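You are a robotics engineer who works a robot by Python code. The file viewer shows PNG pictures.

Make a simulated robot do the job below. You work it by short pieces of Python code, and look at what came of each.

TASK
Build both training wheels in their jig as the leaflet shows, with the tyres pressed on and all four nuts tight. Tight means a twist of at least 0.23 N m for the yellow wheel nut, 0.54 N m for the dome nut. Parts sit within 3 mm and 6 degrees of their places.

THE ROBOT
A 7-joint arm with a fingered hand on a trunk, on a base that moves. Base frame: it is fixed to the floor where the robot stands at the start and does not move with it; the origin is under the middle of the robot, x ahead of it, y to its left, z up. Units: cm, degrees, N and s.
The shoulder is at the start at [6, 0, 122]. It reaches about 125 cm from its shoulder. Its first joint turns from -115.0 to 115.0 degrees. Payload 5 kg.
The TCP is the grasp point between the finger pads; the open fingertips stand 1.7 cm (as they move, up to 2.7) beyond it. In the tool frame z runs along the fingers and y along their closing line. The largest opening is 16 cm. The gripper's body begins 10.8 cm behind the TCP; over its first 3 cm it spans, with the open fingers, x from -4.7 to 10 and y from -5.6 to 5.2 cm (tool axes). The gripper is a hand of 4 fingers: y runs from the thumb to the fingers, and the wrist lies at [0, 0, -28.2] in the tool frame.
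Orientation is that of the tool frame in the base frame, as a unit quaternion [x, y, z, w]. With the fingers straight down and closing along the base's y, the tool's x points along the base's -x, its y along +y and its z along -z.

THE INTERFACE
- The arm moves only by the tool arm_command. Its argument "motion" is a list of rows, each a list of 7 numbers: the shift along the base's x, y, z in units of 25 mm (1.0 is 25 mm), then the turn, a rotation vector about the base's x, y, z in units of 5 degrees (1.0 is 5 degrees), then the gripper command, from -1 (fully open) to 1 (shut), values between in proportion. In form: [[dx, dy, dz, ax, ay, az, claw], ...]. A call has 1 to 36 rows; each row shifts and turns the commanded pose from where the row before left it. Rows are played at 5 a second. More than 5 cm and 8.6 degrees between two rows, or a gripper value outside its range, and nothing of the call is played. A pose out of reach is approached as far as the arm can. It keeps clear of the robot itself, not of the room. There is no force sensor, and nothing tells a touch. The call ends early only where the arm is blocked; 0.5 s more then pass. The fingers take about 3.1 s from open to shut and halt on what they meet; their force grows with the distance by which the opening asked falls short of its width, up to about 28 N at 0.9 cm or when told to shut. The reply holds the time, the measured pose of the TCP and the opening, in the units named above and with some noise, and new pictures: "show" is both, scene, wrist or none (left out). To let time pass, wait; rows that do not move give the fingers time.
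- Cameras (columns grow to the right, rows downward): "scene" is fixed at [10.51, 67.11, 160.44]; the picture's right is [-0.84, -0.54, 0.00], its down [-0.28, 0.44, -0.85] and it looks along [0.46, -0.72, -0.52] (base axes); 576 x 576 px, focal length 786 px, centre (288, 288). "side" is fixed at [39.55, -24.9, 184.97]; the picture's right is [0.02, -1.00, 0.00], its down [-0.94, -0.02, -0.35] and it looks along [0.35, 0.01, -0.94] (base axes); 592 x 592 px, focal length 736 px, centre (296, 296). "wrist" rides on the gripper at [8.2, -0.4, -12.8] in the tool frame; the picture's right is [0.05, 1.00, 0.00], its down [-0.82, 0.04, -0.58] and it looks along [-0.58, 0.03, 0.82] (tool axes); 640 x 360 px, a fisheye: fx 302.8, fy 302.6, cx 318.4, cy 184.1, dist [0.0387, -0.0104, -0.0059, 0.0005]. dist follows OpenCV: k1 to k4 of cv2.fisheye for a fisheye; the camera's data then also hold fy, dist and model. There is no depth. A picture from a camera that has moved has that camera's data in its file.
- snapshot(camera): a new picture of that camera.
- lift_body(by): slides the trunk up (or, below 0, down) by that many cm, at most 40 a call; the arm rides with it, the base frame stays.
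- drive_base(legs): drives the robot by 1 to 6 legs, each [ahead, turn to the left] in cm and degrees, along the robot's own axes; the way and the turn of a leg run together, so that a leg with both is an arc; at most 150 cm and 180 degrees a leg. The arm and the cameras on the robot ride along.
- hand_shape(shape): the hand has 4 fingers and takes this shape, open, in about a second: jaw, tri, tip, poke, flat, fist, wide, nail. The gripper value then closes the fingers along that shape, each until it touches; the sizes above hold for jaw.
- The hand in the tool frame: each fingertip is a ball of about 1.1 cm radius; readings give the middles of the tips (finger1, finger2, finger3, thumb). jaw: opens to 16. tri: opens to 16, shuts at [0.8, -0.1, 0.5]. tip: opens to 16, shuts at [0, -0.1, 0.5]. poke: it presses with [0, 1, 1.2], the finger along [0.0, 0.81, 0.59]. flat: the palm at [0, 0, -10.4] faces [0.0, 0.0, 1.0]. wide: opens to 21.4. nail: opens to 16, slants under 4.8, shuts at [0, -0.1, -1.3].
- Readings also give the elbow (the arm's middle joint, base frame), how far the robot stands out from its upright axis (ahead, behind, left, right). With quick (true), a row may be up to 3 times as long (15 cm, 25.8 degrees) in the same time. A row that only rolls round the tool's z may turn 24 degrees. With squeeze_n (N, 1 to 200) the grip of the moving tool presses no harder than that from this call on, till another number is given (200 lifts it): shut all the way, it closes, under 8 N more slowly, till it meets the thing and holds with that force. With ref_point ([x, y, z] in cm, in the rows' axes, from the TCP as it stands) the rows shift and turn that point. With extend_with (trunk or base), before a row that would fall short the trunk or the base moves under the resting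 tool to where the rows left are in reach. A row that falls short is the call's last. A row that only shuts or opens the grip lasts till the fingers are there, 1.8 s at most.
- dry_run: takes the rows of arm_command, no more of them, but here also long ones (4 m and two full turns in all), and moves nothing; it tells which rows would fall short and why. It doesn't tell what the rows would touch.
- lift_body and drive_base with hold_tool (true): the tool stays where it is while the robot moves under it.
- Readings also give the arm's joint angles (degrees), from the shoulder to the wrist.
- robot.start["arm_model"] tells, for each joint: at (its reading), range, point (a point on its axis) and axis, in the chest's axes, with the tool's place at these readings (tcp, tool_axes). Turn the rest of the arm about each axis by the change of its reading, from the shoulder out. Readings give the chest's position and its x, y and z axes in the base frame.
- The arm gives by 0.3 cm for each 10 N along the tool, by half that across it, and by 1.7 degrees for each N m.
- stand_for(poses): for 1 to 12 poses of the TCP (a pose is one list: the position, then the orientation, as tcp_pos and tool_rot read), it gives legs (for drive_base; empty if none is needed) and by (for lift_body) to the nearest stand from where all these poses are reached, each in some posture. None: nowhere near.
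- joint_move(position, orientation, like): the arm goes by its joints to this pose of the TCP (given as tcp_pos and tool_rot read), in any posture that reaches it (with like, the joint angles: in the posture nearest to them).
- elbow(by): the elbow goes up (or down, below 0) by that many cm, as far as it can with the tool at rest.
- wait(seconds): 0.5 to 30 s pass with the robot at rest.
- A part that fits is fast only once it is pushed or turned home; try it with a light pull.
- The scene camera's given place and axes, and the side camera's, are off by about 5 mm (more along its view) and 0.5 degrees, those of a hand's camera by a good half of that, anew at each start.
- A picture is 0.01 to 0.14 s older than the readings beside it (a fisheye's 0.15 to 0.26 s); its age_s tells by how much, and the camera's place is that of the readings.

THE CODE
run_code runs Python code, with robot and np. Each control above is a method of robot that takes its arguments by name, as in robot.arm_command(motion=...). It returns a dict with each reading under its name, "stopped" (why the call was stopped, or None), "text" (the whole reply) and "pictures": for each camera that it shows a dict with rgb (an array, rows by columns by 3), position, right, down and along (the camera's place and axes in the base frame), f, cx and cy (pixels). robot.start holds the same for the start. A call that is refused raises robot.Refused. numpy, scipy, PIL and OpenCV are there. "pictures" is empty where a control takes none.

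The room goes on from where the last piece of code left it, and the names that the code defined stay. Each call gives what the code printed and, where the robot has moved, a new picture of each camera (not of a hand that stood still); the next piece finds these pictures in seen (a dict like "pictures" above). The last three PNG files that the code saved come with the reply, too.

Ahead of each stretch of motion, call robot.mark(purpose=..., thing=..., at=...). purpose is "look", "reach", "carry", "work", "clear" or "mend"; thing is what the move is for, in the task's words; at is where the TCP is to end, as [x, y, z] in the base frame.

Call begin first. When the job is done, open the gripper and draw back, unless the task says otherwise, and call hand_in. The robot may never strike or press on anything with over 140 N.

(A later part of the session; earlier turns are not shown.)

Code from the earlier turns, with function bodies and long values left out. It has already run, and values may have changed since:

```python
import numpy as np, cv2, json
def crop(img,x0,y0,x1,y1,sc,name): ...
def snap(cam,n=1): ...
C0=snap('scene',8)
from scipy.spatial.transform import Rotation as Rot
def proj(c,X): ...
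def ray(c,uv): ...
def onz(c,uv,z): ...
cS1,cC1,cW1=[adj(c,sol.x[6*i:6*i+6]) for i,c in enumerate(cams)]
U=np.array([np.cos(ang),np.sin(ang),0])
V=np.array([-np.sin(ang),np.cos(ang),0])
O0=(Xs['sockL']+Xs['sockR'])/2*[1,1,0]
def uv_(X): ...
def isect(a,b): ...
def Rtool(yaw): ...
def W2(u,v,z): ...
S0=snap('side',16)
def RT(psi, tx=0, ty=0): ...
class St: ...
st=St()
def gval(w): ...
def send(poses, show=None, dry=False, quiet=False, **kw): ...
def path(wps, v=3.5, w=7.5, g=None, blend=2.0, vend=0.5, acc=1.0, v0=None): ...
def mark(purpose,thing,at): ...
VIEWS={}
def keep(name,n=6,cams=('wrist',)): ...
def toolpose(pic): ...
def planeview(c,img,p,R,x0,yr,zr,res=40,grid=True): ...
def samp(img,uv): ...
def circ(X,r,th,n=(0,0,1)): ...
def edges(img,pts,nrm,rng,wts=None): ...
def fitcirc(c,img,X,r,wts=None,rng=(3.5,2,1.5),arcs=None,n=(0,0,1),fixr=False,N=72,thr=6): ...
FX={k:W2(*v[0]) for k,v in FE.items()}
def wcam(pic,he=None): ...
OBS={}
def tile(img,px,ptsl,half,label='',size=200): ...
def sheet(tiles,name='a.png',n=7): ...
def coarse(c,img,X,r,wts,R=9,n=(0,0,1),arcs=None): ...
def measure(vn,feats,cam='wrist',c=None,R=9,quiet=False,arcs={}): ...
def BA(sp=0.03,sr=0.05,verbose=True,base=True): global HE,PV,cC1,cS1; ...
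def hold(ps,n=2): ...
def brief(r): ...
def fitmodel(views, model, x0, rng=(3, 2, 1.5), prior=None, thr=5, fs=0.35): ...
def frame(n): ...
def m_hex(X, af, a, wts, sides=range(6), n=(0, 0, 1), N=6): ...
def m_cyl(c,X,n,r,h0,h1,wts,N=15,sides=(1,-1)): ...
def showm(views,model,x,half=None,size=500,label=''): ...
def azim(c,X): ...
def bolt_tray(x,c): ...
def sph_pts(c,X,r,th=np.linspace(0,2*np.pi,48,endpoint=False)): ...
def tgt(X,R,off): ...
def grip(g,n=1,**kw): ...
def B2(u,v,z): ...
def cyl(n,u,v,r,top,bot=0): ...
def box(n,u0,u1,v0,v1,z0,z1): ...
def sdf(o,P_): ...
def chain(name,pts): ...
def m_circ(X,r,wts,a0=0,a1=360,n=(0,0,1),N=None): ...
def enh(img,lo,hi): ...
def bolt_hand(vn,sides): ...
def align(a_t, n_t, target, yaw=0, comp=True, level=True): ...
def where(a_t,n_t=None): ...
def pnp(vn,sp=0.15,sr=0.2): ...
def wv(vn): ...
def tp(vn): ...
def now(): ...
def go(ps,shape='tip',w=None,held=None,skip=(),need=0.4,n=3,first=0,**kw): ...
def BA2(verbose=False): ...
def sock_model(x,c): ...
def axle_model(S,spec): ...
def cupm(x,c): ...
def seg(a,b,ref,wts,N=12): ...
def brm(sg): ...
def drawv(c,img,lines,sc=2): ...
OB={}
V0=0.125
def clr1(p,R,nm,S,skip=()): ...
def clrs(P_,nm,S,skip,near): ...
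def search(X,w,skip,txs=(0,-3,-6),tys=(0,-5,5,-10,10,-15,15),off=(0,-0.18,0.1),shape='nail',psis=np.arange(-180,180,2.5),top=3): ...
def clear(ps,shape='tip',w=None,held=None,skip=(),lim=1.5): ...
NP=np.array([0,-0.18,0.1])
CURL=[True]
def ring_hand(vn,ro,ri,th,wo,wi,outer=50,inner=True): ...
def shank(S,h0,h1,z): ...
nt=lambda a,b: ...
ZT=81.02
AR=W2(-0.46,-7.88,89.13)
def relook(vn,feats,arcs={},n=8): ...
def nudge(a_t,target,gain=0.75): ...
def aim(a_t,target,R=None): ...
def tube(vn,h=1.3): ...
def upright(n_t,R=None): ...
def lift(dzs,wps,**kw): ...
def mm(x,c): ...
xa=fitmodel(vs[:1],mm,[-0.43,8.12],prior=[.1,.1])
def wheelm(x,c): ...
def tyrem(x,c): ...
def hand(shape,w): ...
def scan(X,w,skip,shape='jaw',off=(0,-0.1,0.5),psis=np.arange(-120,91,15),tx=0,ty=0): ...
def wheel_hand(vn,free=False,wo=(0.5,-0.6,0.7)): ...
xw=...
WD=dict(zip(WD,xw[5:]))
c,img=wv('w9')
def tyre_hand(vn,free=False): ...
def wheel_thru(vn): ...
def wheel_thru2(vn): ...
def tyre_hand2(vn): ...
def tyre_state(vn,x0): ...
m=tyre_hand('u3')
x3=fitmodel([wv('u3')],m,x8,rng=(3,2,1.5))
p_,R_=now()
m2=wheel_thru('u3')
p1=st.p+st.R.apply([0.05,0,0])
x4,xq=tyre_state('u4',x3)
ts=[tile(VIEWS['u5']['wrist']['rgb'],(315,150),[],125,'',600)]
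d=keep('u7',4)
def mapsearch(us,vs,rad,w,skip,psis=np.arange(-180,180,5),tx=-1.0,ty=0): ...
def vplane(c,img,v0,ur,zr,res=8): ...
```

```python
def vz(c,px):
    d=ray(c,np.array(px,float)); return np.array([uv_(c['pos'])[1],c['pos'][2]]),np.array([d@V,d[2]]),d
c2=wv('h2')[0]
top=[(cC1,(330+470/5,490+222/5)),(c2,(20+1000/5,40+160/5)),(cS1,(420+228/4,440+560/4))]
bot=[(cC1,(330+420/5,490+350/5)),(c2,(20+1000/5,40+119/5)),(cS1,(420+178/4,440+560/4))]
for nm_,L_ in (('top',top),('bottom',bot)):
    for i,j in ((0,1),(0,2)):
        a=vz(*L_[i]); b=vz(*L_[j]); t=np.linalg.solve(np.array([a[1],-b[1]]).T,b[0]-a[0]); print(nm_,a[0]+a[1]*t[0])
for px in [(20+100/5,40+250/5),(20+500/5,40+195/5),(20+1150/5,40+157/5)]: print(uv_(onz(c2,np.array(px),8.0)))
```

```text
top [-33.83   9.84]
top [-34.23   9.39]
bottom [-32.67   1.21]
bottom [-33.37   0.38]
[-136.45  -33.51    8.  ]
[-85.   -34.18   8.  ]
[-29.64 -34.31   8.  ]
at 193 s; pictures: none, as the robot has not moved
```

```python
box('wall',-200,60,-60,-34.1,0,300)
def nailmodel(w):
    CURL[0]=False; nm,S=hand('nail',w); CURL[0]=True
    E=[]
    for x in (3,-3): E+=chain('idle',[(x,8.1,-5.9,1.25),(x,11.7,-1.3,1.1)])
    return nm+[e[0] for e in E],np.vstack([S,[e[1] for e in E]])
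def mapsearch(us,vs,rad,w,skip,psis=np.arange(-120,121,5),tilts=((-1,0),(-2,-8),(-2,8))):
    nm,S=nailmodel(w); cfg=[(psi,tx,ty) for tx,ty in tilts for psi in psis]; base=np.array([RT(*c_).apply(S[:,:3]-NP) for c_ in cfg]); pen=np.array([0.012*abs(c_[2]) for c_ in cfg])
    print('      '+' '.join('%12.1f'%v for v in vs))
    for u in us:
        row=[]
        for v in vs:
            X=W2(u,v,ZT); near=[n for n in OB if sdf(OB[n],uv_(X)[None])[0]<15]
            if min(sdf(OB[n],np.array([[u,v,ZT+0.15]]))[0] for n in near if n not in skip and not n.startswith(('tray','table')))<rad+0.1: row.append('      --    '); continue
            b,who=clrs(uv_(X+base),nm,S,skip,near); i=np.argmax(b-pen); row.append('%4.1f@%4d,%2d'%(b[i],cfg[i][0],cfg[i][2]))
        print('%5.1f'%u,' '.join(row))
mapsearch(np.arange(6,3.9,-0.5),np.arange(-23,-27.6,-0.75),1.1,2.1,('Rw1',))
mapsearch(np.arange(0.5,-2.1,-0.75),np.arange(-21.5,-27.1,-0.75),1.1,2.1,('Rw1',))
```

```text
-23.0        -23.8        -24.5        -25.2        -26.0        -26.8        -27.5
  6.0 -0.3@ -15, 0 -0.3@ -15, 0 -0.1@ -15,-8 -0.1@ -10, 0 -0.3@-105, 0 -0.3@ -85, 0 -0.5@ -80,-8
  5.5 -0.1@ -20, 0 -0.1@ -20, 0  0.0@ -15, 0  0.2@ -15, 0 -0.1@ -20,-8 -0.3@-100,-8 -0.5@ -85, 0
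  5.0       --           --           --      0.3@ -20, 0  0.1@ -25,-8 -0.4@ -30,-8 -0.6@ -85, 0
  4.5       --           --           --           --      0.2@ -25,-8 -0.2@ -30,-8 -0.8@ -35,-8
  4.0       --           --           --           --           --      0.0@ -35,-8 -0.6@ -35,-8
             -21.5        -22.2        -23.0        -23.8        -24.5        -25.2        -26.0        -26.8
  0.5 -0.3@  75, 0       --           --           --           --           --     -0.2@  50, 8 -0.3@  30, 8
 -0.2 -0.2@  80, 0 -0.2@  95, 0 -0.3@  55, 0 -0.3@ 120, 0 -0.3@  50, 0 -0.3@  50, 8 -0.4@  35, 8 -0.4@  40, 8
 -1.0 -0.0@  80, 0 -0.2@  90, 0 -0.3@  50, 0 -0.2@  50, 0 -0.2@  45, 8 -0.3@  35, 8 -0.4@  30, 8 -0.5@  30, 8
 -1.8  0.1@  80, 0  0.0@  90, 0  0.2@  45,-8       --           --     -0.3@ 110, 8 -0.2@ 110, 8 -0.8@  20, 8
at 193 s; pictures: none, as the robot has not moved
```

```python
nm,S=nailmodel(2.1)
for (u,v) in ((5.1,-25.3),(5.2,-25.0),(5.2,-25.6),(5.4,-25.2)):
    for tx in (-1,-2.5):
        best=max((clr1(tgt(W2(u,v,ZT),RT(psi,tx,ty),NP),RT(psi,tx,ty),nm,S,('Rw1','trayR','table')),psi,ty) for psi in (-22.5,-20,-17.5,-15) for ty in (0,-4))
        print(u,v,tx,best)
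def thumbsearch(Xs,skip,ws=(11,14)):
    out=[]
    for w in ws:
        nm,S=hand('jaw',w); off=np.array([0,-w/2-1.3,0.42]); tip=np.array([n=='thumb' for n in nm])&(S[:,2]>-0.5); S=S[~tip]; nm=[n for n,t in zip(nm,tip) if not t]
        cfg=[(psi,tx,ty) for psi in range(-110,80,5) for tx in (-3,-6,-9) for ty in (0,-6,6)]
        b=np.full(len(cfg),9.); who=[None]*len(cfg)
        for X in Xs:
            P_=np.array([uv_(tgt(X,R,off)+R.apply(S[:,:3])) for R in [RT(*c_) for c_ in cfg]]); b1,w1=clrs(P_,['x']*len(nm),S,skip,list(OB))
            who=[a if x<y else c_ for a,c_,x,y in zip(w1,who,b1,b)]; b=np.minimum(b,b1)
        out+=[(round(b[i],2),w,cfg[i],who[i][0]) for i in range(len(cfg))]
    out.sort(key=lambda a:-min(a[0],1.2)+0.02*abs(a[2][1])+0.02*abs(a[2][2])); print(out[:6])
thumbsearch([W2(3.7,-28.5,82.37),W2(5.2,-25.2,82.37)],('Rw1',))
thumbsearch([W2(-5.2,-28.15,82.37),W2(-5.2,-26.6,82.37)],('Rblk',))
```

```text
5.1 -25.3 -1 ([(0.27, 'wall', 'thumb'), (0.31, 'jig', 'idle'), (0.36, 'brLoR', 'f2')], -17.5, 0)
5.1 -25.3 -2.5 ([(0.36, 'wall', 'thumb'), (0.41, 'brLoR', 'f2'), (0.41, 'brM0R', 'f2')], -20, -4)
5.2 -25.0 -1 ([(0.19, 'jig', 'idle'), (0.27, 'brLoR', 'f2'), (0.41, 'brM0R', 'f2')], -17.5, 0)
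5.2 -25.0 -2.5 ([(0.36, 'brLoR', 'f2'), (0.42, 'brM0R', 'f2'), (0.43, 'wall', 'thumb')], -17.5, 0)
5.2 -25.6 -1 ([(0.14, 'jig', 'idle'), (0.21, 'brM0R', 'f2'), (0.21, 'wall', 'thumb')], -20, -4)
5.2 -25.6 -2.5 ([(0.06, 'wall', 'thumb'), (0.23, 'brM0R', 'f2'), (0.33, 'brLoR', 'f2')], -20, -4)
5.4 -25.2 -1 ([(0.25, 'jig', 'idle'), (0.27, 'brLoR', 'f2'), (0.29, 'wall', 'thumb')], -15, 0)
5.4 -25.2 -2.5 ([(0.31, 'brLoR', 'f2'), (0.32, 'brM0R', 'f2'), (0.35, 'jig', 'idle')], -17.5, -4)
[(np.float64(1.24), 14, (-50, -3, 0), 'brM7R'), (np.float64(1.32), 14, (-50, -6, 0), 'cupR'), (np.float64(1.32), 14, (-45, -6, 0), 'cupR'), (np.float64(1.24), 14, (-40, -6, 0), 'scFR'), (np.float64(1.16), 11, (-55, -6, 0), 'wall'), (np.float64(1.3), 14, (-50, -9, 0), 'cupR')]
[(np.float64(0.42), 14, (25, -3, 0), 'pegDR'), (np.float64(0.42), 14, (30, -3, 0), 'pegDR'), (np.float64(0.42), 14, (35, -3, 0), 'pegDR'), (np.float64(0.42), 14, (40, -3, 0), 'pegDR'), (np.float64(0.42), 14, (45, -3, 0), 'pegDR'), (np.float64(0.42), 14, (50, -3, 0), 'pegDR')]
at 193 s; pictures: none, as the robot has not moved
```

```python
R=RT(-50,-4,0); TH=np.array([0,-8.3,0.42]); X=FX['Rw1']*[1,1,0]+[0,0,82.37]; p=aim(TH,X+[0,0,0.9],R)
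mark('reach','washer (right)',p-[0,0,1])
ps=path([(st.p+[0,0,8.3],st.R),(p*[1,1,0]+[0,0,95]+V*2-U*1.5,R),(p+[0,0,6],R),(p,R)],v=3.5,acc=0.8,vend=0.25,blend=1.6)
r=go(ps,'jaw',skip=('asmR',),need=0.4); print(r['fingertips'])
d=keep('v1',12); ts=measure('v1',['Rw1','Rnut','Rblk','scFR']); d['fix']=pnp('v1'); p_,R_=now(); print('true-cmd',p_-st.p,'thumb',uv_(p_+R_.apply(r['fingertips'][3])),uv_(FX['Rw1']))
c,img=wv('v1'); Xt=p_+R_.apply(r['fingertips'][3]); sheet([tile(img,proj(c,Xt),[],50,'',500),tile(img,proj(c,Xt),[proj(c,sph_pts(c,Xt,1.27)),proj(c,circ(FX['Rw1'],1.08,np.linspace(0,6.28,40)))],50,'',500)],'a.png')
crop(snap('scene',8)['rgb'],280,230,350,300,8,'b.png')
```

```text
14 rows [((0.1, 'f13', 5), 'pinR'), ((0.69, 'f13', 4), 'postR'), ((0.72, 'thumb', 13), 'Rw1')]
Traceback (most recent call last):
  File "code88", line 5, in <module>
    r=go(ps,'jaw',skip=('asmR',),need=0.4); print(r['fingertips'])
  File "code26", line 5, in go
    assert not bad,bad
           ^^^^^^^
AssertionError: [((0.1, 'f13', 5), 'pinR')]
at 193 s; pictures: none, as the robot has not moved
```

```python
ps=path([(st.p+[0,0,10.3],st.R),(p*[1,1,0]+[0,0,95.8]+V*2-U*1.5,R),(p+[0,0,6],R),(p,R)],v=3.5,acc=0.8,vend=0.25,blend=1.6)
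r=go(ps,'jaw',skip=('asmR',),need=0.4); print(r['fingertips'])
d=keep('v1',12); ts=measure('v1',['Rw1','Rnut','Rblk','scFR']); d['fix']=pnp('v1'); p_,R_=now(); print('true-cmd',p_-st.p,'thumb',uv_(p_+R_.apply(r['fingertips'][3])),uv_(FX['Rw1']))
c,img=wv('v1'); Xt=p_+R_.apply(r['fingertips'][3]); sheet([tile(img,proj(c,Xt),[],50,'',500),tile(img,proj(c,Xt),[proj(c,sph_pts(c,Xt,1.27)),proj(c,circ(FX['Rw1'],1.08,np.linspace(0,6.28,40)))],50,'',500)],'a.png')
crop(snap('scene',8)['rgb'],280,230,350,300,8,'b.png')
```

```text
15 rows [((0.72, 'thumb', 14), 'Rw1')]
t 196.7 stop None bench [  9.97 -23.26  84.13] err [-0.03 -0.03 -0.11] rerr [0.09 0.16 0.17] w 14.01 q [39.6, 54.9, 17.4, 93.0, -18.5, 34.2, -64.9] elbow [-19.04 -12.69 147.39]
[[3.07, 8.08, 0.6], [0.0, 8.09, 0.57], [-3.05, 8.14, 0.59], [-0.05, -8.22, 0.38]]
v1 Rw1 d [0.1  0.14] r 1.081 mad 0.11 inl 0.46 BAD
v1 Rnut d [0.11 0.11] r 0.503 mad 0.08 inl 1.00 
v1 Rblk d [0.15 0.15] r 0.930 mad 0.22 inl 0.96 
v1 scFR d [0.1  0.08] r 0.518 mad 0.28 inl 0.92 
v1 pnp [-0.08 -0.09  0.05 -0.08  0.06  0.02] rms px 0.01 sd [0.05 0.04 0.02 0.14 0.18 0.05]
true-cmd [-0.12 -0.14 -0.07] thumb [  3.65 -28.67  83.25] [  3.7  -28.5   81.23]
at 197 s; pictures: scene, wrist, side, a.png, b.png
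```

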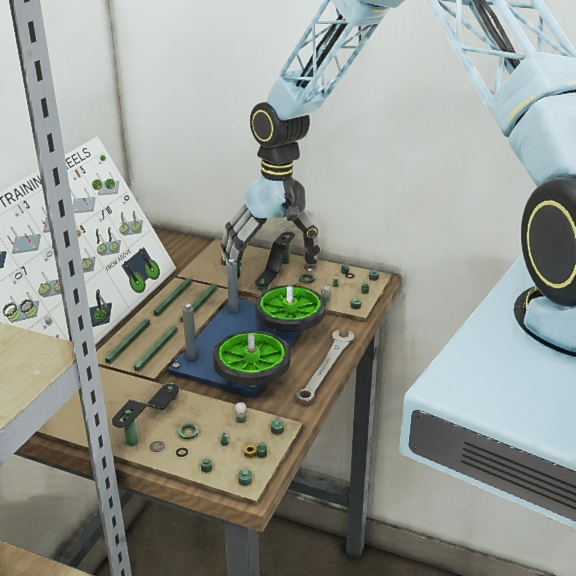

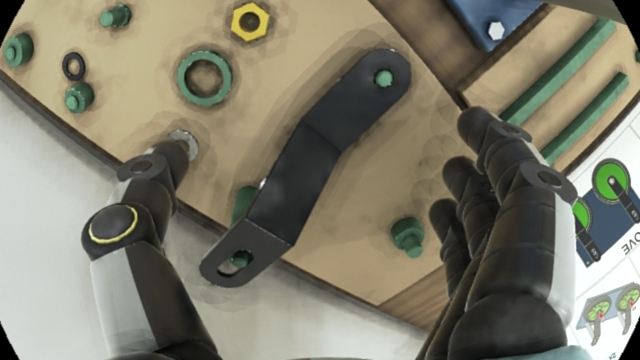

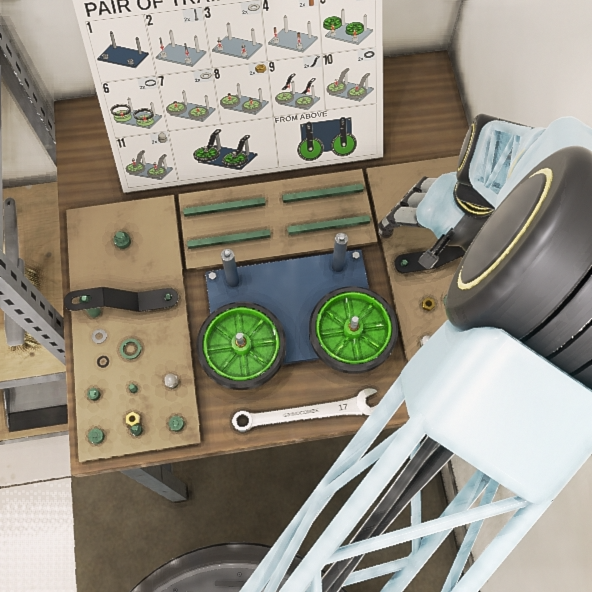

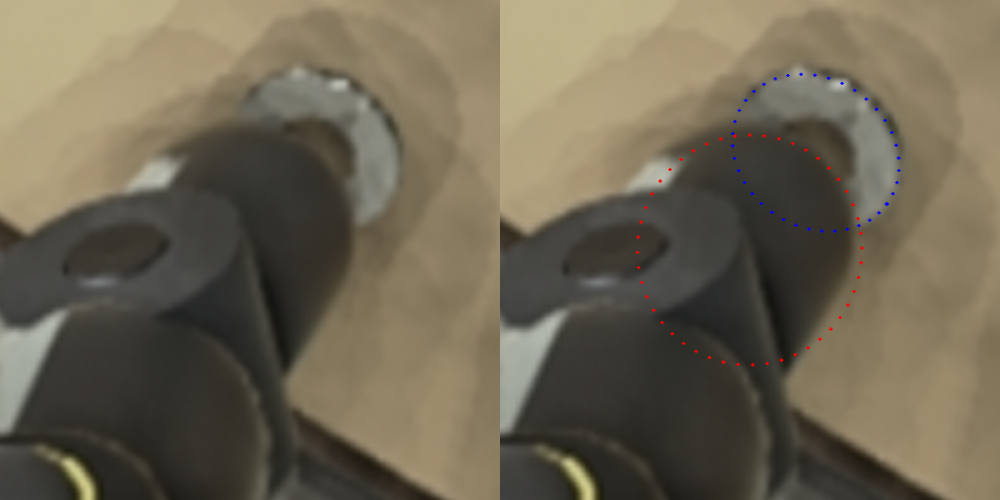

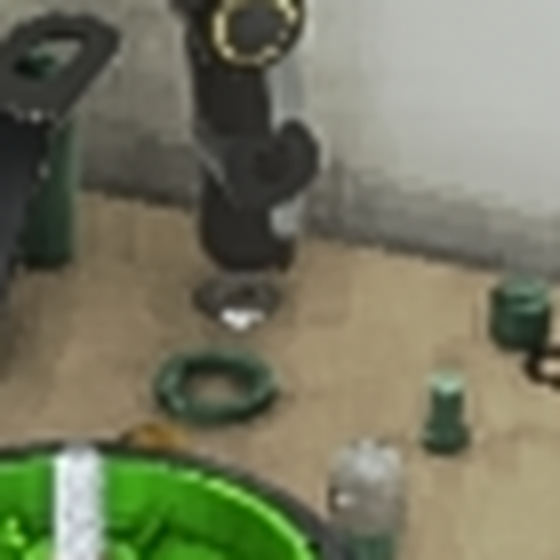

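```python
p1=st.p+st.R.apply([0,0.3,0])*[1,1,0]
mark('work','washer (right)',p1+U*1.5+V*3.5-[0,0,1])
r=send(hold([(p1+[0,0,-dz],st.R,st.g) for dz in (0.4,0.7,0.9,1.02)],2),show='wrist'); print(r['fingertips'])
d=relook('v2',['Rnut','Rblk','scFR']); p_,R_=now(); Xt=p_+R_.apply(r['fingertips'][3]); print('thumb',uv_(Xt))
c,img=wv('v2'); sheet([tile(img,proj(c,Xt),[],50,'',500),tile(snap('scene',8)['rgb'],(311,262),[],25,'',500)],'a.png')
```

```text
t 198.1 stop None bench [ 10.2  -23.1   83.27] err [-0.02 -0.06  0.04] rerr [-0.42  0.41  0.38] w 14.0 q [38.6, 55.8, 16.7, 92.5, -18.8, 33.9, -64.2] elbow [-18.67 -12.76 146.71]
[[3.07, 8.08, 0.6], [0.0, 8.09, 0.57], [-3.05, 8.14, 0.59], [-0.04, -8.29, 0.45]]
v2 pnp [-0.03 -0.1   0.02 -0.07  0.04 -0.21] rms px 0.03 sd [0.04 0.04 0.02 0.13 0.17 0.05]
true-cmd [-0.08 -0.2   0.06]
thumb [  3.84 -28.58  82.36]
at 198 s; pictures: scene, wrist, side, a.png
```

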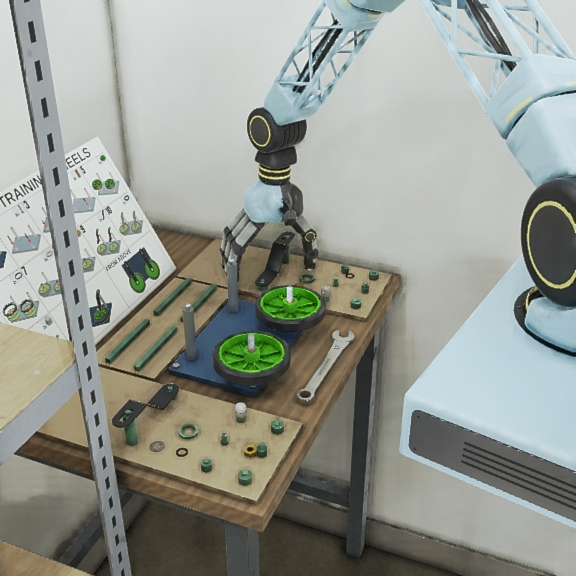

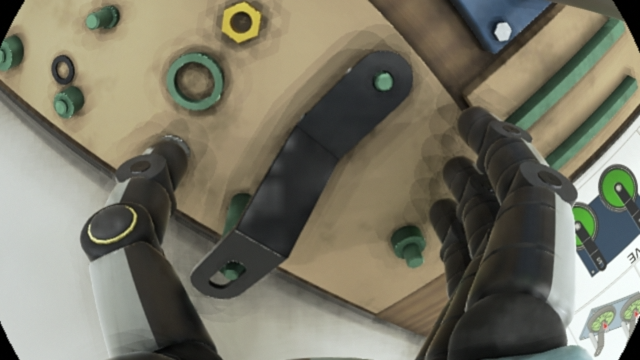

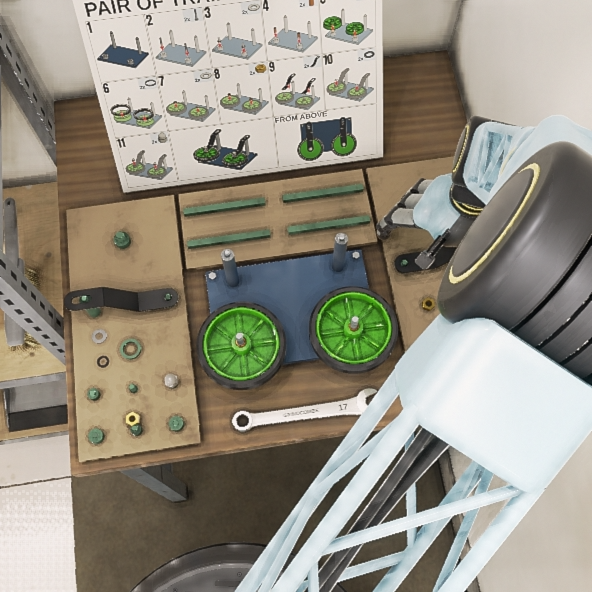

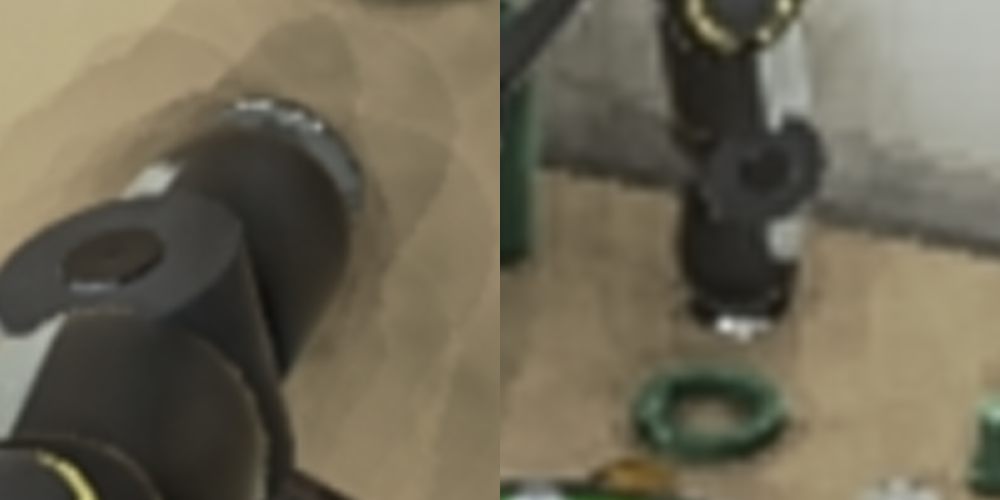

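```python
ps=path([(st.p+U*1.1+V*1.8,st.R),(st.p+U*1.55+V*3.55,st.R)],v=0.5,acc=0.25,vend=0.2,blend=0.6)
r=go(ps,'jaw',skip=('Rw1','trayR','table'),need=0.2,n=1); d=keep('v3',4); ts=[tile(d['wrist']['rgb'],(165,155),[],50,'',450)]
mark('clear','washer (right)',st.p+[0,0,10])
ps=path([(st.p+[0,0,5],st.R),(W2(6.5,-20,96),RT(-28,-3))],v=2.8,acc=0.7,vend=0.5,blend=1.5)
r=go(ps,'jaw',skip=('Rw1','trayR','table'),need=0.2,n=2)
d=keep('v4',8); FX['Rw1']=W2(5.2,-25.0,81.23); t2=measure('v4',['Rw1','Rnut','Rblk'],R=14); ts.append(tile(d['wrist']['rgb'],proj(wv('v4')[0],FX['Rw1']),[],50,'',450)); sheet(ts,'a.png')
```

```text
10 rows [((0.44, 'thumb', 8), 'cupR'), ((1.02, 'thumb', 8), 'brM6R'), ((1.03, 'thumb', 9), 'brM5R'), ((1.06, 'thumb', 9), 'brM4R'), ((1.09, 'thumb', 8), 'brM7R')]
t 200.6 stop None bench [ 11.73 -19.67  83.25] err [-0.02 -0.18  0.02] rerr [-0.41  0.41  0.32] w 14.0 q [35.6, 55.1, 16.4, 93.9, -18.5, 32.9, -61.4] elbow [-16.96 -10.47 147.26]
9 rows [((0.53, 'thumb', 0), 'cupR'), ((1.02, 'thumb', 1), 'brM4R'), ((1.03, 'thumb', 0), 'brM6R'), ((1.03, 'thumb', 1), 'brM5R'), ((1.09, 'thumb', 0), 'brM7R')]
t 202.9 stop None bench [  6.53 -20.12  96.11] err [ 0.05 -0.11  0.11] rerr [-0.16  0.11 -0.01] w 14.01 q [45.2, 42.9, 25.3, 101.1, -21.7, 41.5, -82.0] elbow [-25.47  -9.83 155.92]
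v4 Rw1 d [-0.15 -0.45] r 1.088 mad 0.18 inl 0.94 
v4 Rnut d [0.05 0.2 ] r 0.485 mad 0.15 inl 0.94 
v4 Rblk d [0.07 0.18] r 0.900 mad 0.09 inl 0.97
at 203 s; pictures: scene, wrist, side, a.png
```

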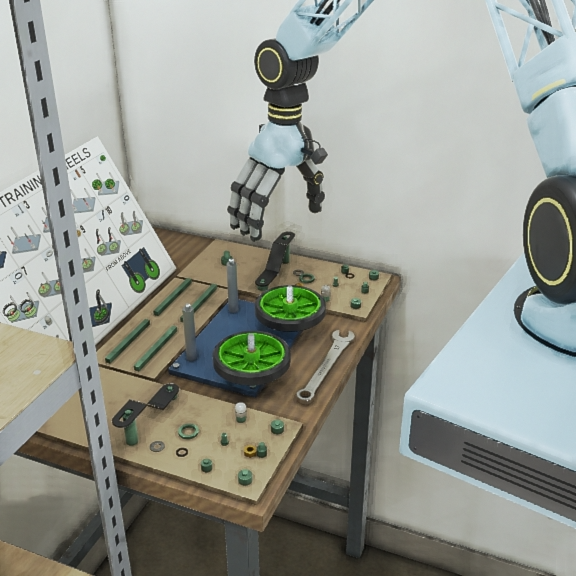

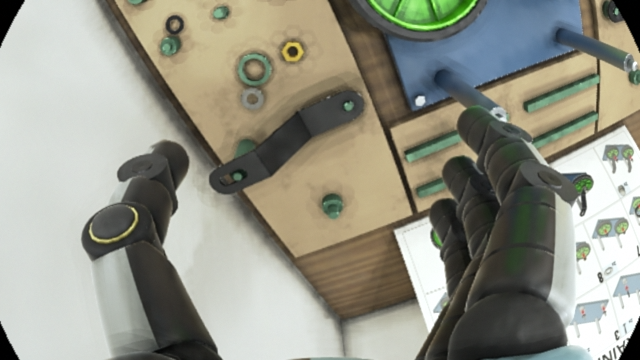

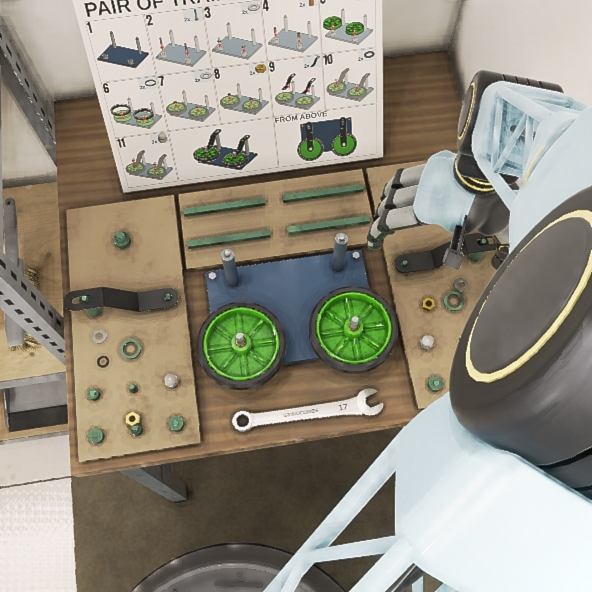

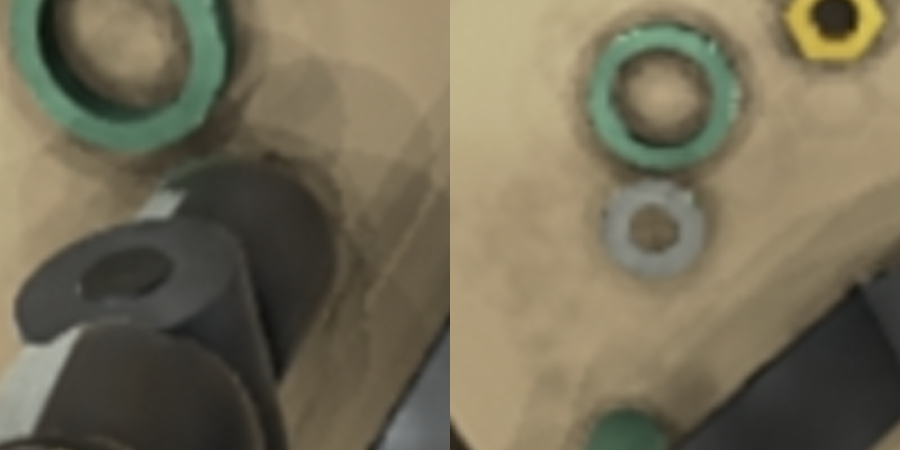

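```python
px=OBS.pop(('v4','wrist','Rw1')); d['fix']=pnp('v4',0.1,0.1); FX['Rw1']=onz(wv('v4')[0],px,81.23); print(uv_(FX['Rw1']))
for k_ in [k for k in OBS if k[2]=='Rw1']: del OBS[k_]
q=uv_(FX['Rw1']); cyl('Rw1',q[0],q[1],1.1,81.26)
nm,S=nailmodel(2.0); X=FX['Rw1']*[1,1,0]+[0,0,ZT]
res=sorted([(clr1(tgt(X,RT(psi,tx,ty),NP),RT(psi,tx,ty),nm,S,('Rw1','trayR','table')),psi,tx,ty) for psi in (-30,-27.5,-25,-22.5,-20,-17.5) for ty in (0,-4,-8) for tx in (-0.5,-2)],key=lambda a:-a[0][0][0])
for a in res[:8]: print(a)
crop(d['wrist']['rgb'],180,150,420,360,4,'a.png')
```

```text
v4 pnp [-0.02 -0.17 -0.01 -0.04  0.01 -0.04] rms px 0.08 sd [0.05 0.06 0.07 0.11 0.09 0.1 ]
[  4.99 -25.64  81.23]
([(0.22, 'wall', 'thumb'), (0.26, 'brM0R', 'f2'), (0.33, 'brLoR', 'f2')], -22.5, -2, -4)
([(0.18, 'jig', 'idle'), (0.23, 'brM0R', 'f2'), (0.29, 'brLoR', 'f2')], -25, -2, -8)
([(0.16, 'jig', 'idle'), (0.38, 'wall', 'thumb'), (0.4, 'brM0R', 'f2')], -22.5, -2, -8)
([(0.15, 'jig', 'idle'), (0.23, 'wall', 'thumb'), (0.56, 'brLoR', 'idle')], -20, -2, -8)
([(0.1, 'brM0R', 'f2'), (0.12, 'brLoR', 'f2'), (0.21, 'wall', 'thumb')], -22.5, -0.5, 0)
([(0.1, 'wall', 'thumb'), (0.26, 'jig', 'idle'), (0.27, 'brLoR', 'idle')], -20, -0.5, 0)
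([(0.1, 'wall', 'thumb'), (0.37, 'jig', 'idle'), (0.43, 'brM0R', 'f2')], -20, -2, -4)
([(0.1, 'wall', 'thumb'), (0.14, 'jig', 'idle'), (0.5, 'asmR', 'idle')], -17.5, -2, -8)
at 203 s; pictures: a.png
```

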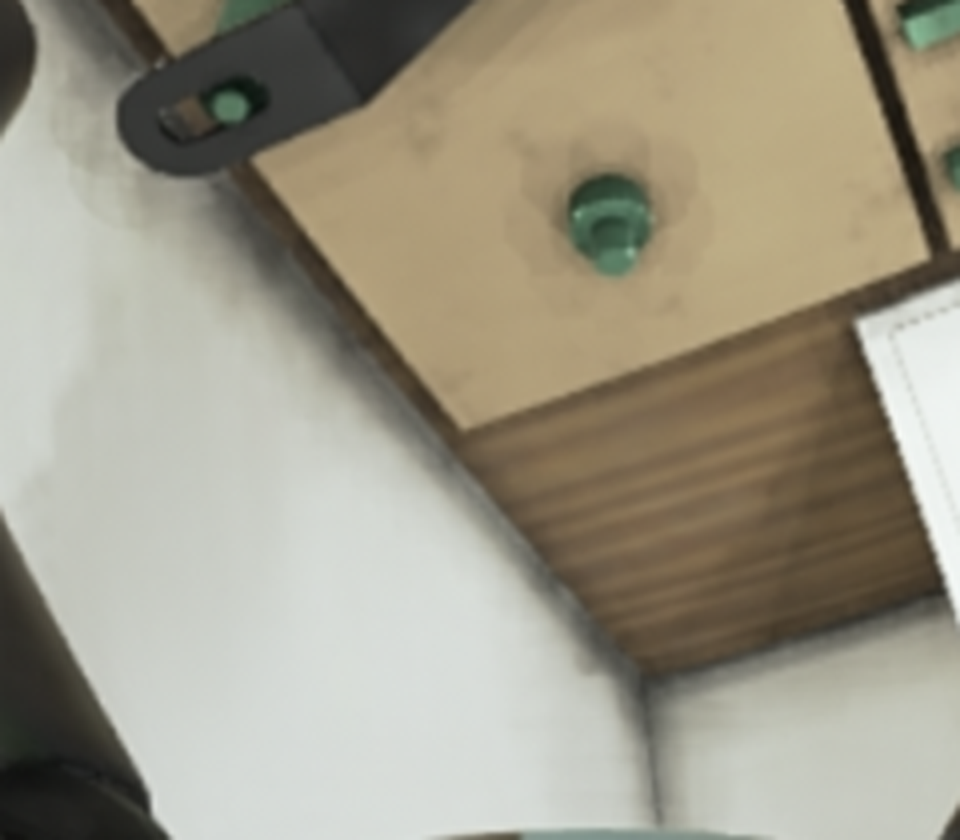

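```python
r=robot.hand_shape(shape='nail'); st.last=r; st.g=-1.0
NQ=np.array([0,-0.12,-0.38])
R=RT(-21.5,-1.5,-2); p=aim(NQ,X,R)+V*0.08; print(p)
mark('reach','washer (right)',p)
ps=[(st.p+(p+[0,0,11]-st.p)*f*[0.5,0.3,1],Rot.from_rotvec((R*st.R.inv()).as_rotvec()*f)*st.R,gval(2.2)) for f in np.linspace(0,1,9)[1:]]
print(clear(ps,'nail',w=16)[:3],clear(ps,'nail',w=8)[:3])
r=send(ps,show='wrist')
ps=path([(p+[0,0,7.5],R),(p+[0,0,0.9],R)],v=1.8,acc=0.6,vend=0.25,blend=1,g=gval(2.2))
print(r['width'],clear(ps,'nail',w=max(2.2,r['width']))[:3])
```

```text
[ 80.67 -48.58  80.62]
[((0.08, 'thumb', 7), 'wall')] []
t 205.9 stop None bench [  6.11 -21.65  91.6 ] err [ 0.16  0.01 -0.02] rerr [0.02 0.17 0.22] w 5.07 q [46.1, 46.6, 25.1, 101.6, -27.5, 36.6, -85.2] elbow [-24.78 -11.74 153.41]
5.07 [((-0.18, 'thumb', 4), 'wall'), ((0.13, 'f2', 8), 'brLoR'), ((0.17, 'f2', 8), 'brM0R')]
at 206 s; pictures: scene, wrist, side
```

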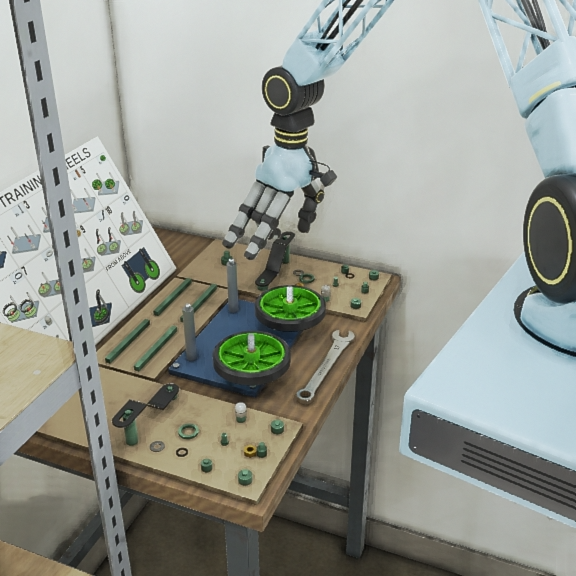

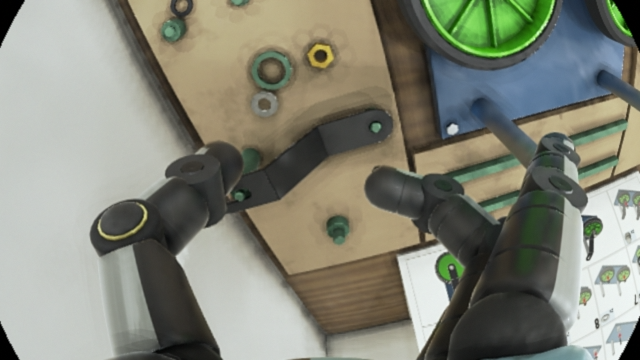

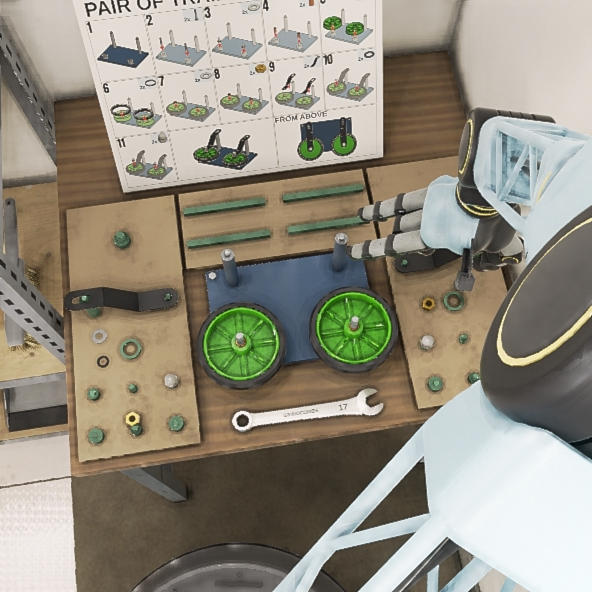

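```python
ps=path([(p+[0,0,8.5]+V*1.2,R),(p+[0,0,5.5],R),(p+[0,0,0.9],R)],v=1.4,acc=0.3,vend=0.25,blend=1,g=gval(2.2))
r=go(ps,'nail',w=2.5,skip=('Rw1',),need=0.2); print(r['fingertips'])
d=keep('v5',12); measure('v5',['Rnut','Rblk','scFR','Rw1']); px=OBS.pop(('v5','wrist','Rw1')); d['fix']=pnp('v5'); p_,R_=now(); Xw=onz(wv('v5')[0],px,81.23); print('true-cmd',p_-st.p,uv_(Xw),'washer in tool',R_.inv().apply(Xw-p_))
crop(d['wrist']['rgb'],240,110,400,230,5,'a.png')
```

```text
13 rows [((0.28, 'f2', 12), 'brM0R'), ((0.4, 'f2', 10), 'brM1R'), ((0.42, 'thumb', 12), 'wall'), ((0.48, 'f2', 12), 'brLoR'), ((0.58, 'f2', 10), 'brM2R')]
t 209.8 stop None bench [  5.05 -25.57  81.39] err [ 0.03 -0.09 -0.14] rerr [-0.01  0.14  0.12] w 2.2 q [45.8, 56.5, 20.9, 96.9, -30.7, 31.0, -86.5] elbow [-22.24 -15.93 146.03]
[[3.03, 12.47, -1.51], [-0.04, 2.14, -1.21], [-3.02, 12.08, -1.1], [-0.02, -2.33, -1.39]]
v5 Rnut d [ 0.93 -0.11] r 0.883 mad 0.10 inl 0.11 BAD
v5 Rblk d [0.09 0.08] r 0.919 mad 0.12 inl 0.54 BAD
v5 scFR d [-0.56  0.14] r 0.445 mad 0.21 inl 0.17 BAD
v5 Rw1 d [0.05 0.05] r 1.094 mad 0.20 inl 0.71 
Traceback (most recent call last):
  File "code94", line 4, in <module>
    d=keep('v5',12); measure('v5',['Rnut','Rblk','scFR','Rw1']); px=OBS.pop(('v5','wrist','Rw1')); d['fix']=pnp('v5'); p_,R_=now(); Xw=onz(wv('v5')[0],px,81.23); print('true-cmd',p_-st.p,uv_(Xw),'washer in tool',R_.inv().apply(Xw-p_))
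                                                                                                            ~~~^^^^^^
  File "code24", line 6, in pnp
    s=least_squares(lambda d:np.r_[(proj(adj(c,d),X)-ob).ravel()/0.25,d[:3]/sp,d[3:]/sr],np.zeros(6),loss='soft_l1')
  File "code24", line 6, in <lambda>
    s=least_squares(lambda d:np.r_[(proj(adj(c,d),X)-ob).ravel()/0.25,d[:3]/sp,d[3:]/sr],np.zeros(6),loss='soft_l1')
                                    ~~~~^^^^^^^^^^^^
  File "code4", line 12, in proj
    X=np.asarray(X,float); q=(X-c['pos'])@c['R']
                              ~^~~~~~~~~
ValueError: operands could not be broadcast together with shapes (0,) (3,)
at 210 s; pictures: scene, wrist, side
```

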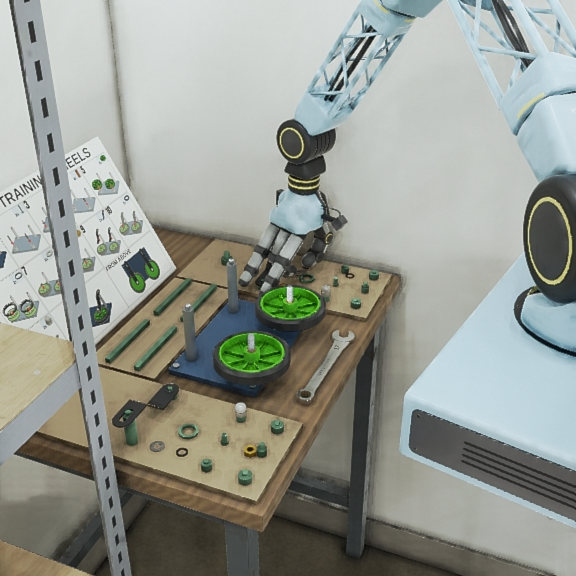

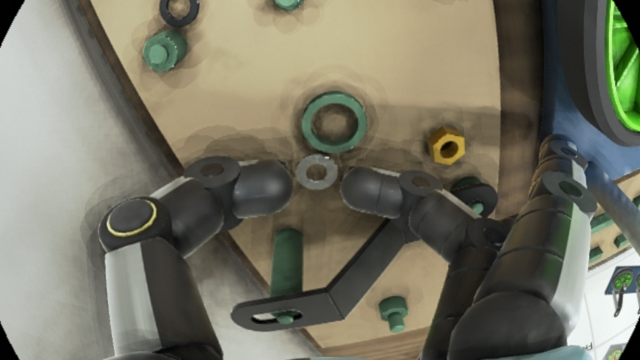

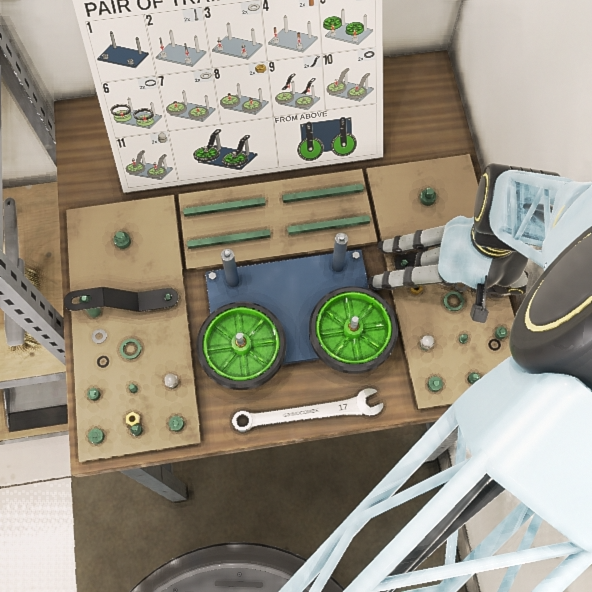

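```python
_pnp=pnp
def pnp(vn,sp=0.1,sr=0.13):
    if not any(k[:2]==(vn,'wrist') for k in OBS): print('no features'); return np.zeros(6)
    return _pnp(vn,sp,sr)
p_,R_=now(); Xw=onz(wv('v5')[0],px,81.23); q=R_.inv().apply(Xw-p_); print(uv_(Xw),'washer in tool',q)
q2=R_.inv().apply(Xw-p_+[0,0,0.6]); dxy=st.R.apply([q2[0],q2[1]+0.1,0])*[0.8,0.8,0]; print(dxy)
p1=st.p+dxy
r=send(hold([(p1+[0,0,-dz],st.R,st.g) for dz in (0.35,0.62,0.83)],2),show='wrist'); print(r['fingertips']); d=keep('v6',6); ts=[tile(d['wrist']['rgb'],(315,180),[],45,'',450)]
r=grip(1.0,2,squeeze_n=5); print(r['fingertips']); d=keep('v7',6); ts.append(tile(d['wrist']['rgb'],(315,180),[],45,'',450))
if 1.0<r['width']<1.7:
    mark('carry','washer (right)',AR-[0,0,2.8])
    r=send(hold([(st.p+[0,0,dz],st.R,st.g) for dz in (0.4,1.1,1.9,2.7)],1),show='wrist'); d=keep('v8',6); ts.append(tile(d['wrist']['rgb'],(315,180),[],45,'',450)); print(r['fingertips'])
sheet(ts,'a.png')
```

```text
[  5.05 -25.58  81.23] washer in tool [ 0.   -0.02  0.16]
[0.03 0.08 0.  ]
t 211.2 stop None bench [  5.08 -25.46  80.77] err [ 0.01 -0.05  0.08] rerr [-0.12  0.12  0.07] w 2.28 q [45.4, 56.9, 20.5, 96.8, -30.9, 30.5, -86.1] elbow [-22.19 -16.11 145.66]
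[[3.03, 12.47, -1.51], [-0.04, 2.14, -1.19], [-3.02, 12.08, -1.1], [-0.01, -2.36, -1.46]]
t 212.7 stop None bench [  5.03 -25.57  80.84] err [-0.02 -0.16  0.15] rerr [0.08 0.05 0.13] w 1.42 q [45.7, 57.0, 20.8, 96.8, -30.8, 30.5, -86.5] elbow [-22.   -16.05 145.86]
[[3.0, 10.83, -0.2], [0.01, 1.68, -1.24], [-3.0, 11.43, -0.54], [-0.07, -2.13, -1.37]]
t 213.9 stop None bench [  5.14 -25.5   83.42] err [ 0.08 -0.08  0.03] rerr [-0.03  0.11  0.13] w 1.41 q [46.2, 54.7, 21.7, 97.5, -30.1, 32.2, -86.8] elbow [-22.85 -15.69 147.67]
[[3.02, 9.98, 0.21], [0.01, 1.68, -1.24], [-3.1, 10.38, 0.03], [-0.07, -2.13, -1.37]]
at 214 s; pictures: scene, wrist, side, a.png
```

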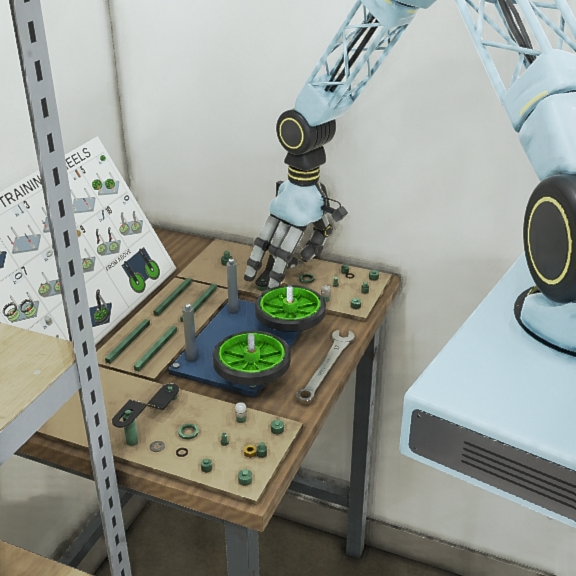

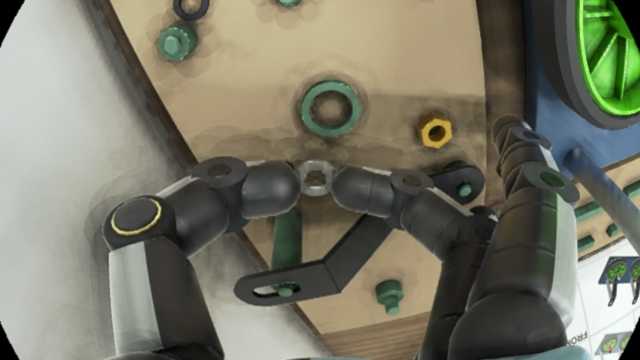

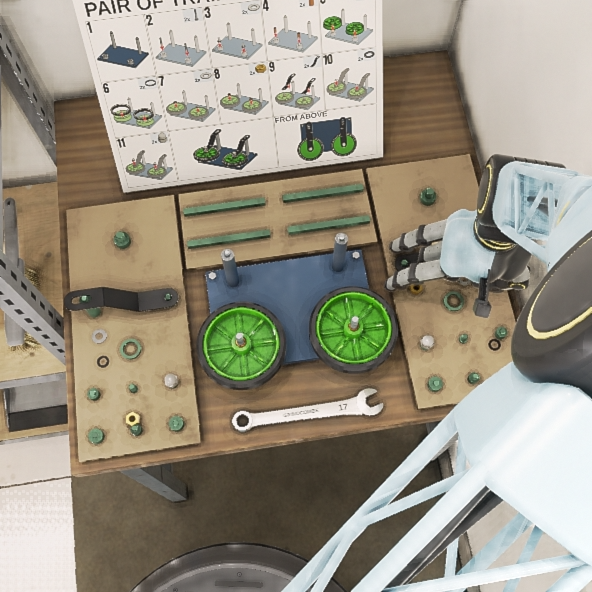

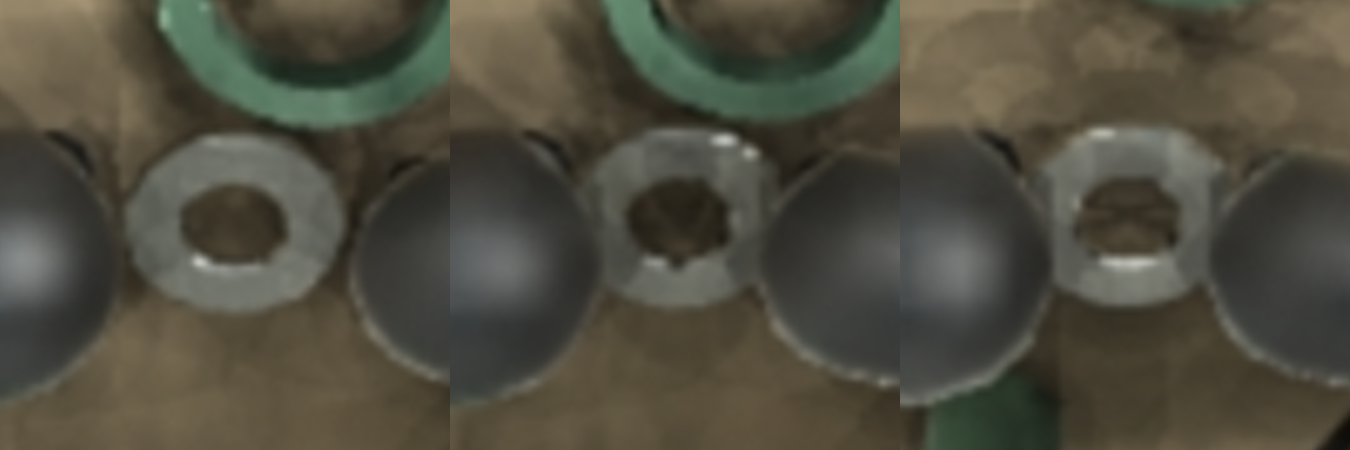

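```python
del OB['Rw1']
heldw=np.array([[0,0,-0.3,0.15],[0.9,0,-0.3,0.15],[-0.9,0,-0.3,0.15]])
R=RT(-47,-0.5,0); a_t=np.array([0.0,-0.08,-0.36]); p=aim(a_t,AR+[0,0,0.5],R)+V*0.1
ps=path([(st.p+[0,0,5]-U*0.5,st.R),(W2(1,-20,92),RT(-15)),(W2(-1,-11,92),RT(-25)),(p+[0,0,1.6],RT(-44)),(p,R)],v=2.4,acc=0.6,vend=0.2,blend=1.0,w=7)
r=go(ps,'nail',w=1.4,held=heldw,need=0.25)
def axis_model(vn,tip=True,shank_=(0.9,2.0),sleeve=True):
    p,R=tp(vn)
    def m(x,c):
        C=p+R.apply(x[:3]); n=np.array([0,0,1.]); az=azim(c,C); Cw=C+R.apply([x[3],x[4],0])
        o=[m_circ(Cw-n*WD['dt'],WD['ri'],(0,1,0),az-45,az+45,n,N=20), m_circ(Cw-n*WD['dt'],WD['rt']+0.06,(0,-1,0),az+150,az+210,n,N=16)]
        if sleeve: o.append(m_circ(C,0.72,(-1,0.7,0),az-100,az+100,n,N=20))
        if shank_: o.append(m_cyl(c,C,n,0.485,shank_[0],shank_[1],(-0.3,0.6,-0.7),8))
        if tip: o.append(m_circ(C+n*2.8,0.39,(-0.5,0.2,-0.7),az+125,az+235,n,N=12))
        return o
    return m
def axis_fit(vn,A,**kw):
    p,R=tp(vn); zc=0.5*(p[2]+VIEWS[vn]['cmd'][2]); q=R.inv().apply(A*[1,1,0]+[0,0,86.38]-np.r_[p[:2],zc])
    m=axis_model(vn,**kw); x=fitmodel([wv(vn)],m,list(q)+[0,0],prior=[.15,.15,.05,.04,.04],rng=(4,2.5,1.5))
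    C=p+R.apply(x[:3]); VIEWS[vn]['fix']=VIEWS[vn].get('fix',np.zeros(6))+np.r_[A*[1,1,0]+[0,0,86.38]-C,0,0,0]
    print('true-cmd',tp(vn)[0]-VIEWS[vn]['cmd']); return axis_model(vn,**kw),x
def washer_hand(vn,ro=1.07,ri=0.55,wo=None,wi=None):
    p,R=tp(vn)
    def m(x,c):
        C=p+R.apply(x[:3]); n=R.apply(nt(x[3],0)); az=azim(c,C)
        return [m_circ(C,ro,wo,az+140,az+220,n,N=14),m_circ(C,ri,wi,az-70,az+70,n,N=16),m_circ(C-n*0.1,ro,wo,az-45,az+45,n,N=10)]
    return m
d=keep('v9',16); m2,xa=axis_fit('v9',AR,shank_=(0.9,1.7))
m=washer_hand('v9',wo=(-0.3,0.5,-0.7),wi=(0.3,-0.3,0.7)); xw=fitmodel([wv('v9')],m,[0,-0.08,-0.36,0],prior=[.1,.3,.03,2]); where(xw[:3],nt(xw[3],0))
c,img=wv('v9'); sheet([tile(img,(315,165),[],35,'',600),tile(img,(315,165),[proj(c,q[0]) for q in m(xw,c)+m2(xa,c)[2:]],35,'',600)],'a.png')
```

```text
16 rows [((0.21, 'idle', 0), 'brLoR'), ((0.25, 'idle', 0), 'brEndR'), ((0.3, 'held', 15), 'axleR'), ((0.75, 'thumb', 2), 'wall'), ((0.81, 'f2', 0), 'brM3R')]
Traceback (most recent call last):
  File "code96", line 6, in <module>
    r=go(ps,'nail',w=1.4,held=heldw,need=0.25)
  File "code26", line 5, in go
    assert not bad,bad
           ^^^^^^^
AssertionError: [((0.21, 'idle', 0), 'brLoR')]
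at 214 s; pictures: none, as the robot has not moved
```

```python
r=go(ps,'nail',w=1.4,held=heldw,need=0.25,first=1)
def axis_model(vn,tip=True,shank_=(0.9,2.0),sleeve=True):
    p,R=tp(vn)
    def m(x,c):
        C=p+R.apply(x[:3]); n=np.array([0,0,1.]); az=azim(c,C); Cw=C+R.apply([x[3],x[4],0])
        o=[m_circ(Cw-n*WD['dt'],WD['ri'],(0,1,0),az-45,az+45,n,N=20), m_circ(Cw-n*WD['dt'],WD['rt']+0.06,(0,-1,0),az+150,az+210,n,N=16)]
        if sleeve: o.append(m_circ(C,0.72,(-1,0.7,0),az-100,az+100,n,N=20))
        if shank_: o.append(m_cyl(c,C,n,0.485,shank_[0],shank_[1],(-0.3,0.6,-0.7),8))
        if tip: o.append(m_circ(C+n*2.8,0.39,(-0.5,0.2,-0.7),az+125,az+235,n,N=12))
        return o
    return m
def axis_fit(vn,A,**kw):
    p,R=tp(vn); zc=0.5*(p[2]+VIEWS[vn]['cmd'][2]); q=R.inv().apply(A*[1,1,0]+[0,0,86.38]-np.r_[p[:2],zc])
    m=axis_model(vn,**kw); x=fitmodel([wv(vn)],m,list(q)+[0,0],prior=[.15,.15,.05,.04,.04],rng=(4,2.5,1.5))
    C=p+R.apply(x[:3]); VIEWS[vn]['fix']=VIEWS[vn].get('fix',np.zeros(6))+np.r_[A*[1,1,0]+[0,0,86.38]-C,0,0,0]
    print('true-cmd',tp(vn)[0]-VIEWS[vn]['cmd']); return axis_model(vn,**kw),x
def washer_hand(vn,ro=1.07,ri=0.55,wo=None,wi=None):
    p,R=tp(vn)
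    def m(x,c):
        C=p+R.apply(x[:3]); n=R.apply(nt(x[3],0)); az=azim(c,C)
        return [m_circ(C,ro,wo,az+140,az+220,n,N=14),m_circ(C,ri,wi,az-70,az+70,n,N=16),m_circ(C-n*0.1,ro,wo,az-45,az+45,n,N=10)]
    return m
d=keep('v9',16); m2,xa=axis_fit('v9',AR,shank_=(0.9,1.7))
m=washer_hand('v9'); xw=fitmodel([wv('v9')],m,[0,-0.08,-0.36,0],prior=[.1,.3,.03,2]); where(xw[:3],nt(xw[3],0))
c,img=wv('v9'); sheet([tile(img,(315,165),[],35,'',600),tile(img,(315,165),[proj(c,q[0]) for q in m(xw,c)+m2(xa,c)[2:]],35,'',600)],'a.png')
```

```text
16 rows [((0.21, 'idle', 0), 'brLoR'), ((0.25, 'idle', 0), 'brEndR'), ((0.3, 'held', 15), 'axleR'), ((0.75, 'thumb', 2), 'wall'), ((0.81, 'f2', 0), 'brM3R')]
t 217.8 stop None bench [-0.29 -7.83 89.15] err [ 0.14 -0.04 -0.1 ] rerr [-0.14  0.24  0.21] w 1.41 q [31.2, 38.9, 13.9, 120.6, -21.8, 22.9, -53.9] elbow [-21.57  -2.77 158.15]
fit n 76 mad 0.21 inl 0.79 x [0.157, 0.015, 2.805, -0.003, -0.026] sd [0.017, 0.007, 0.029, 0.014, 0.016]
true-cmd [ 0.09 -0.24 -0.07]
fit n 38 mad 0.17 inl 0.89 x [-0.062, -0.07, -0.362, -0.941] sd [0.027, 0.011, 0.04, 0.717]
part at [-0.38 -8.11 89.55] lean u,v deg [ 0.54 -0.93]
at 218 s; pictures: scene, wrist, side, a.png
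```

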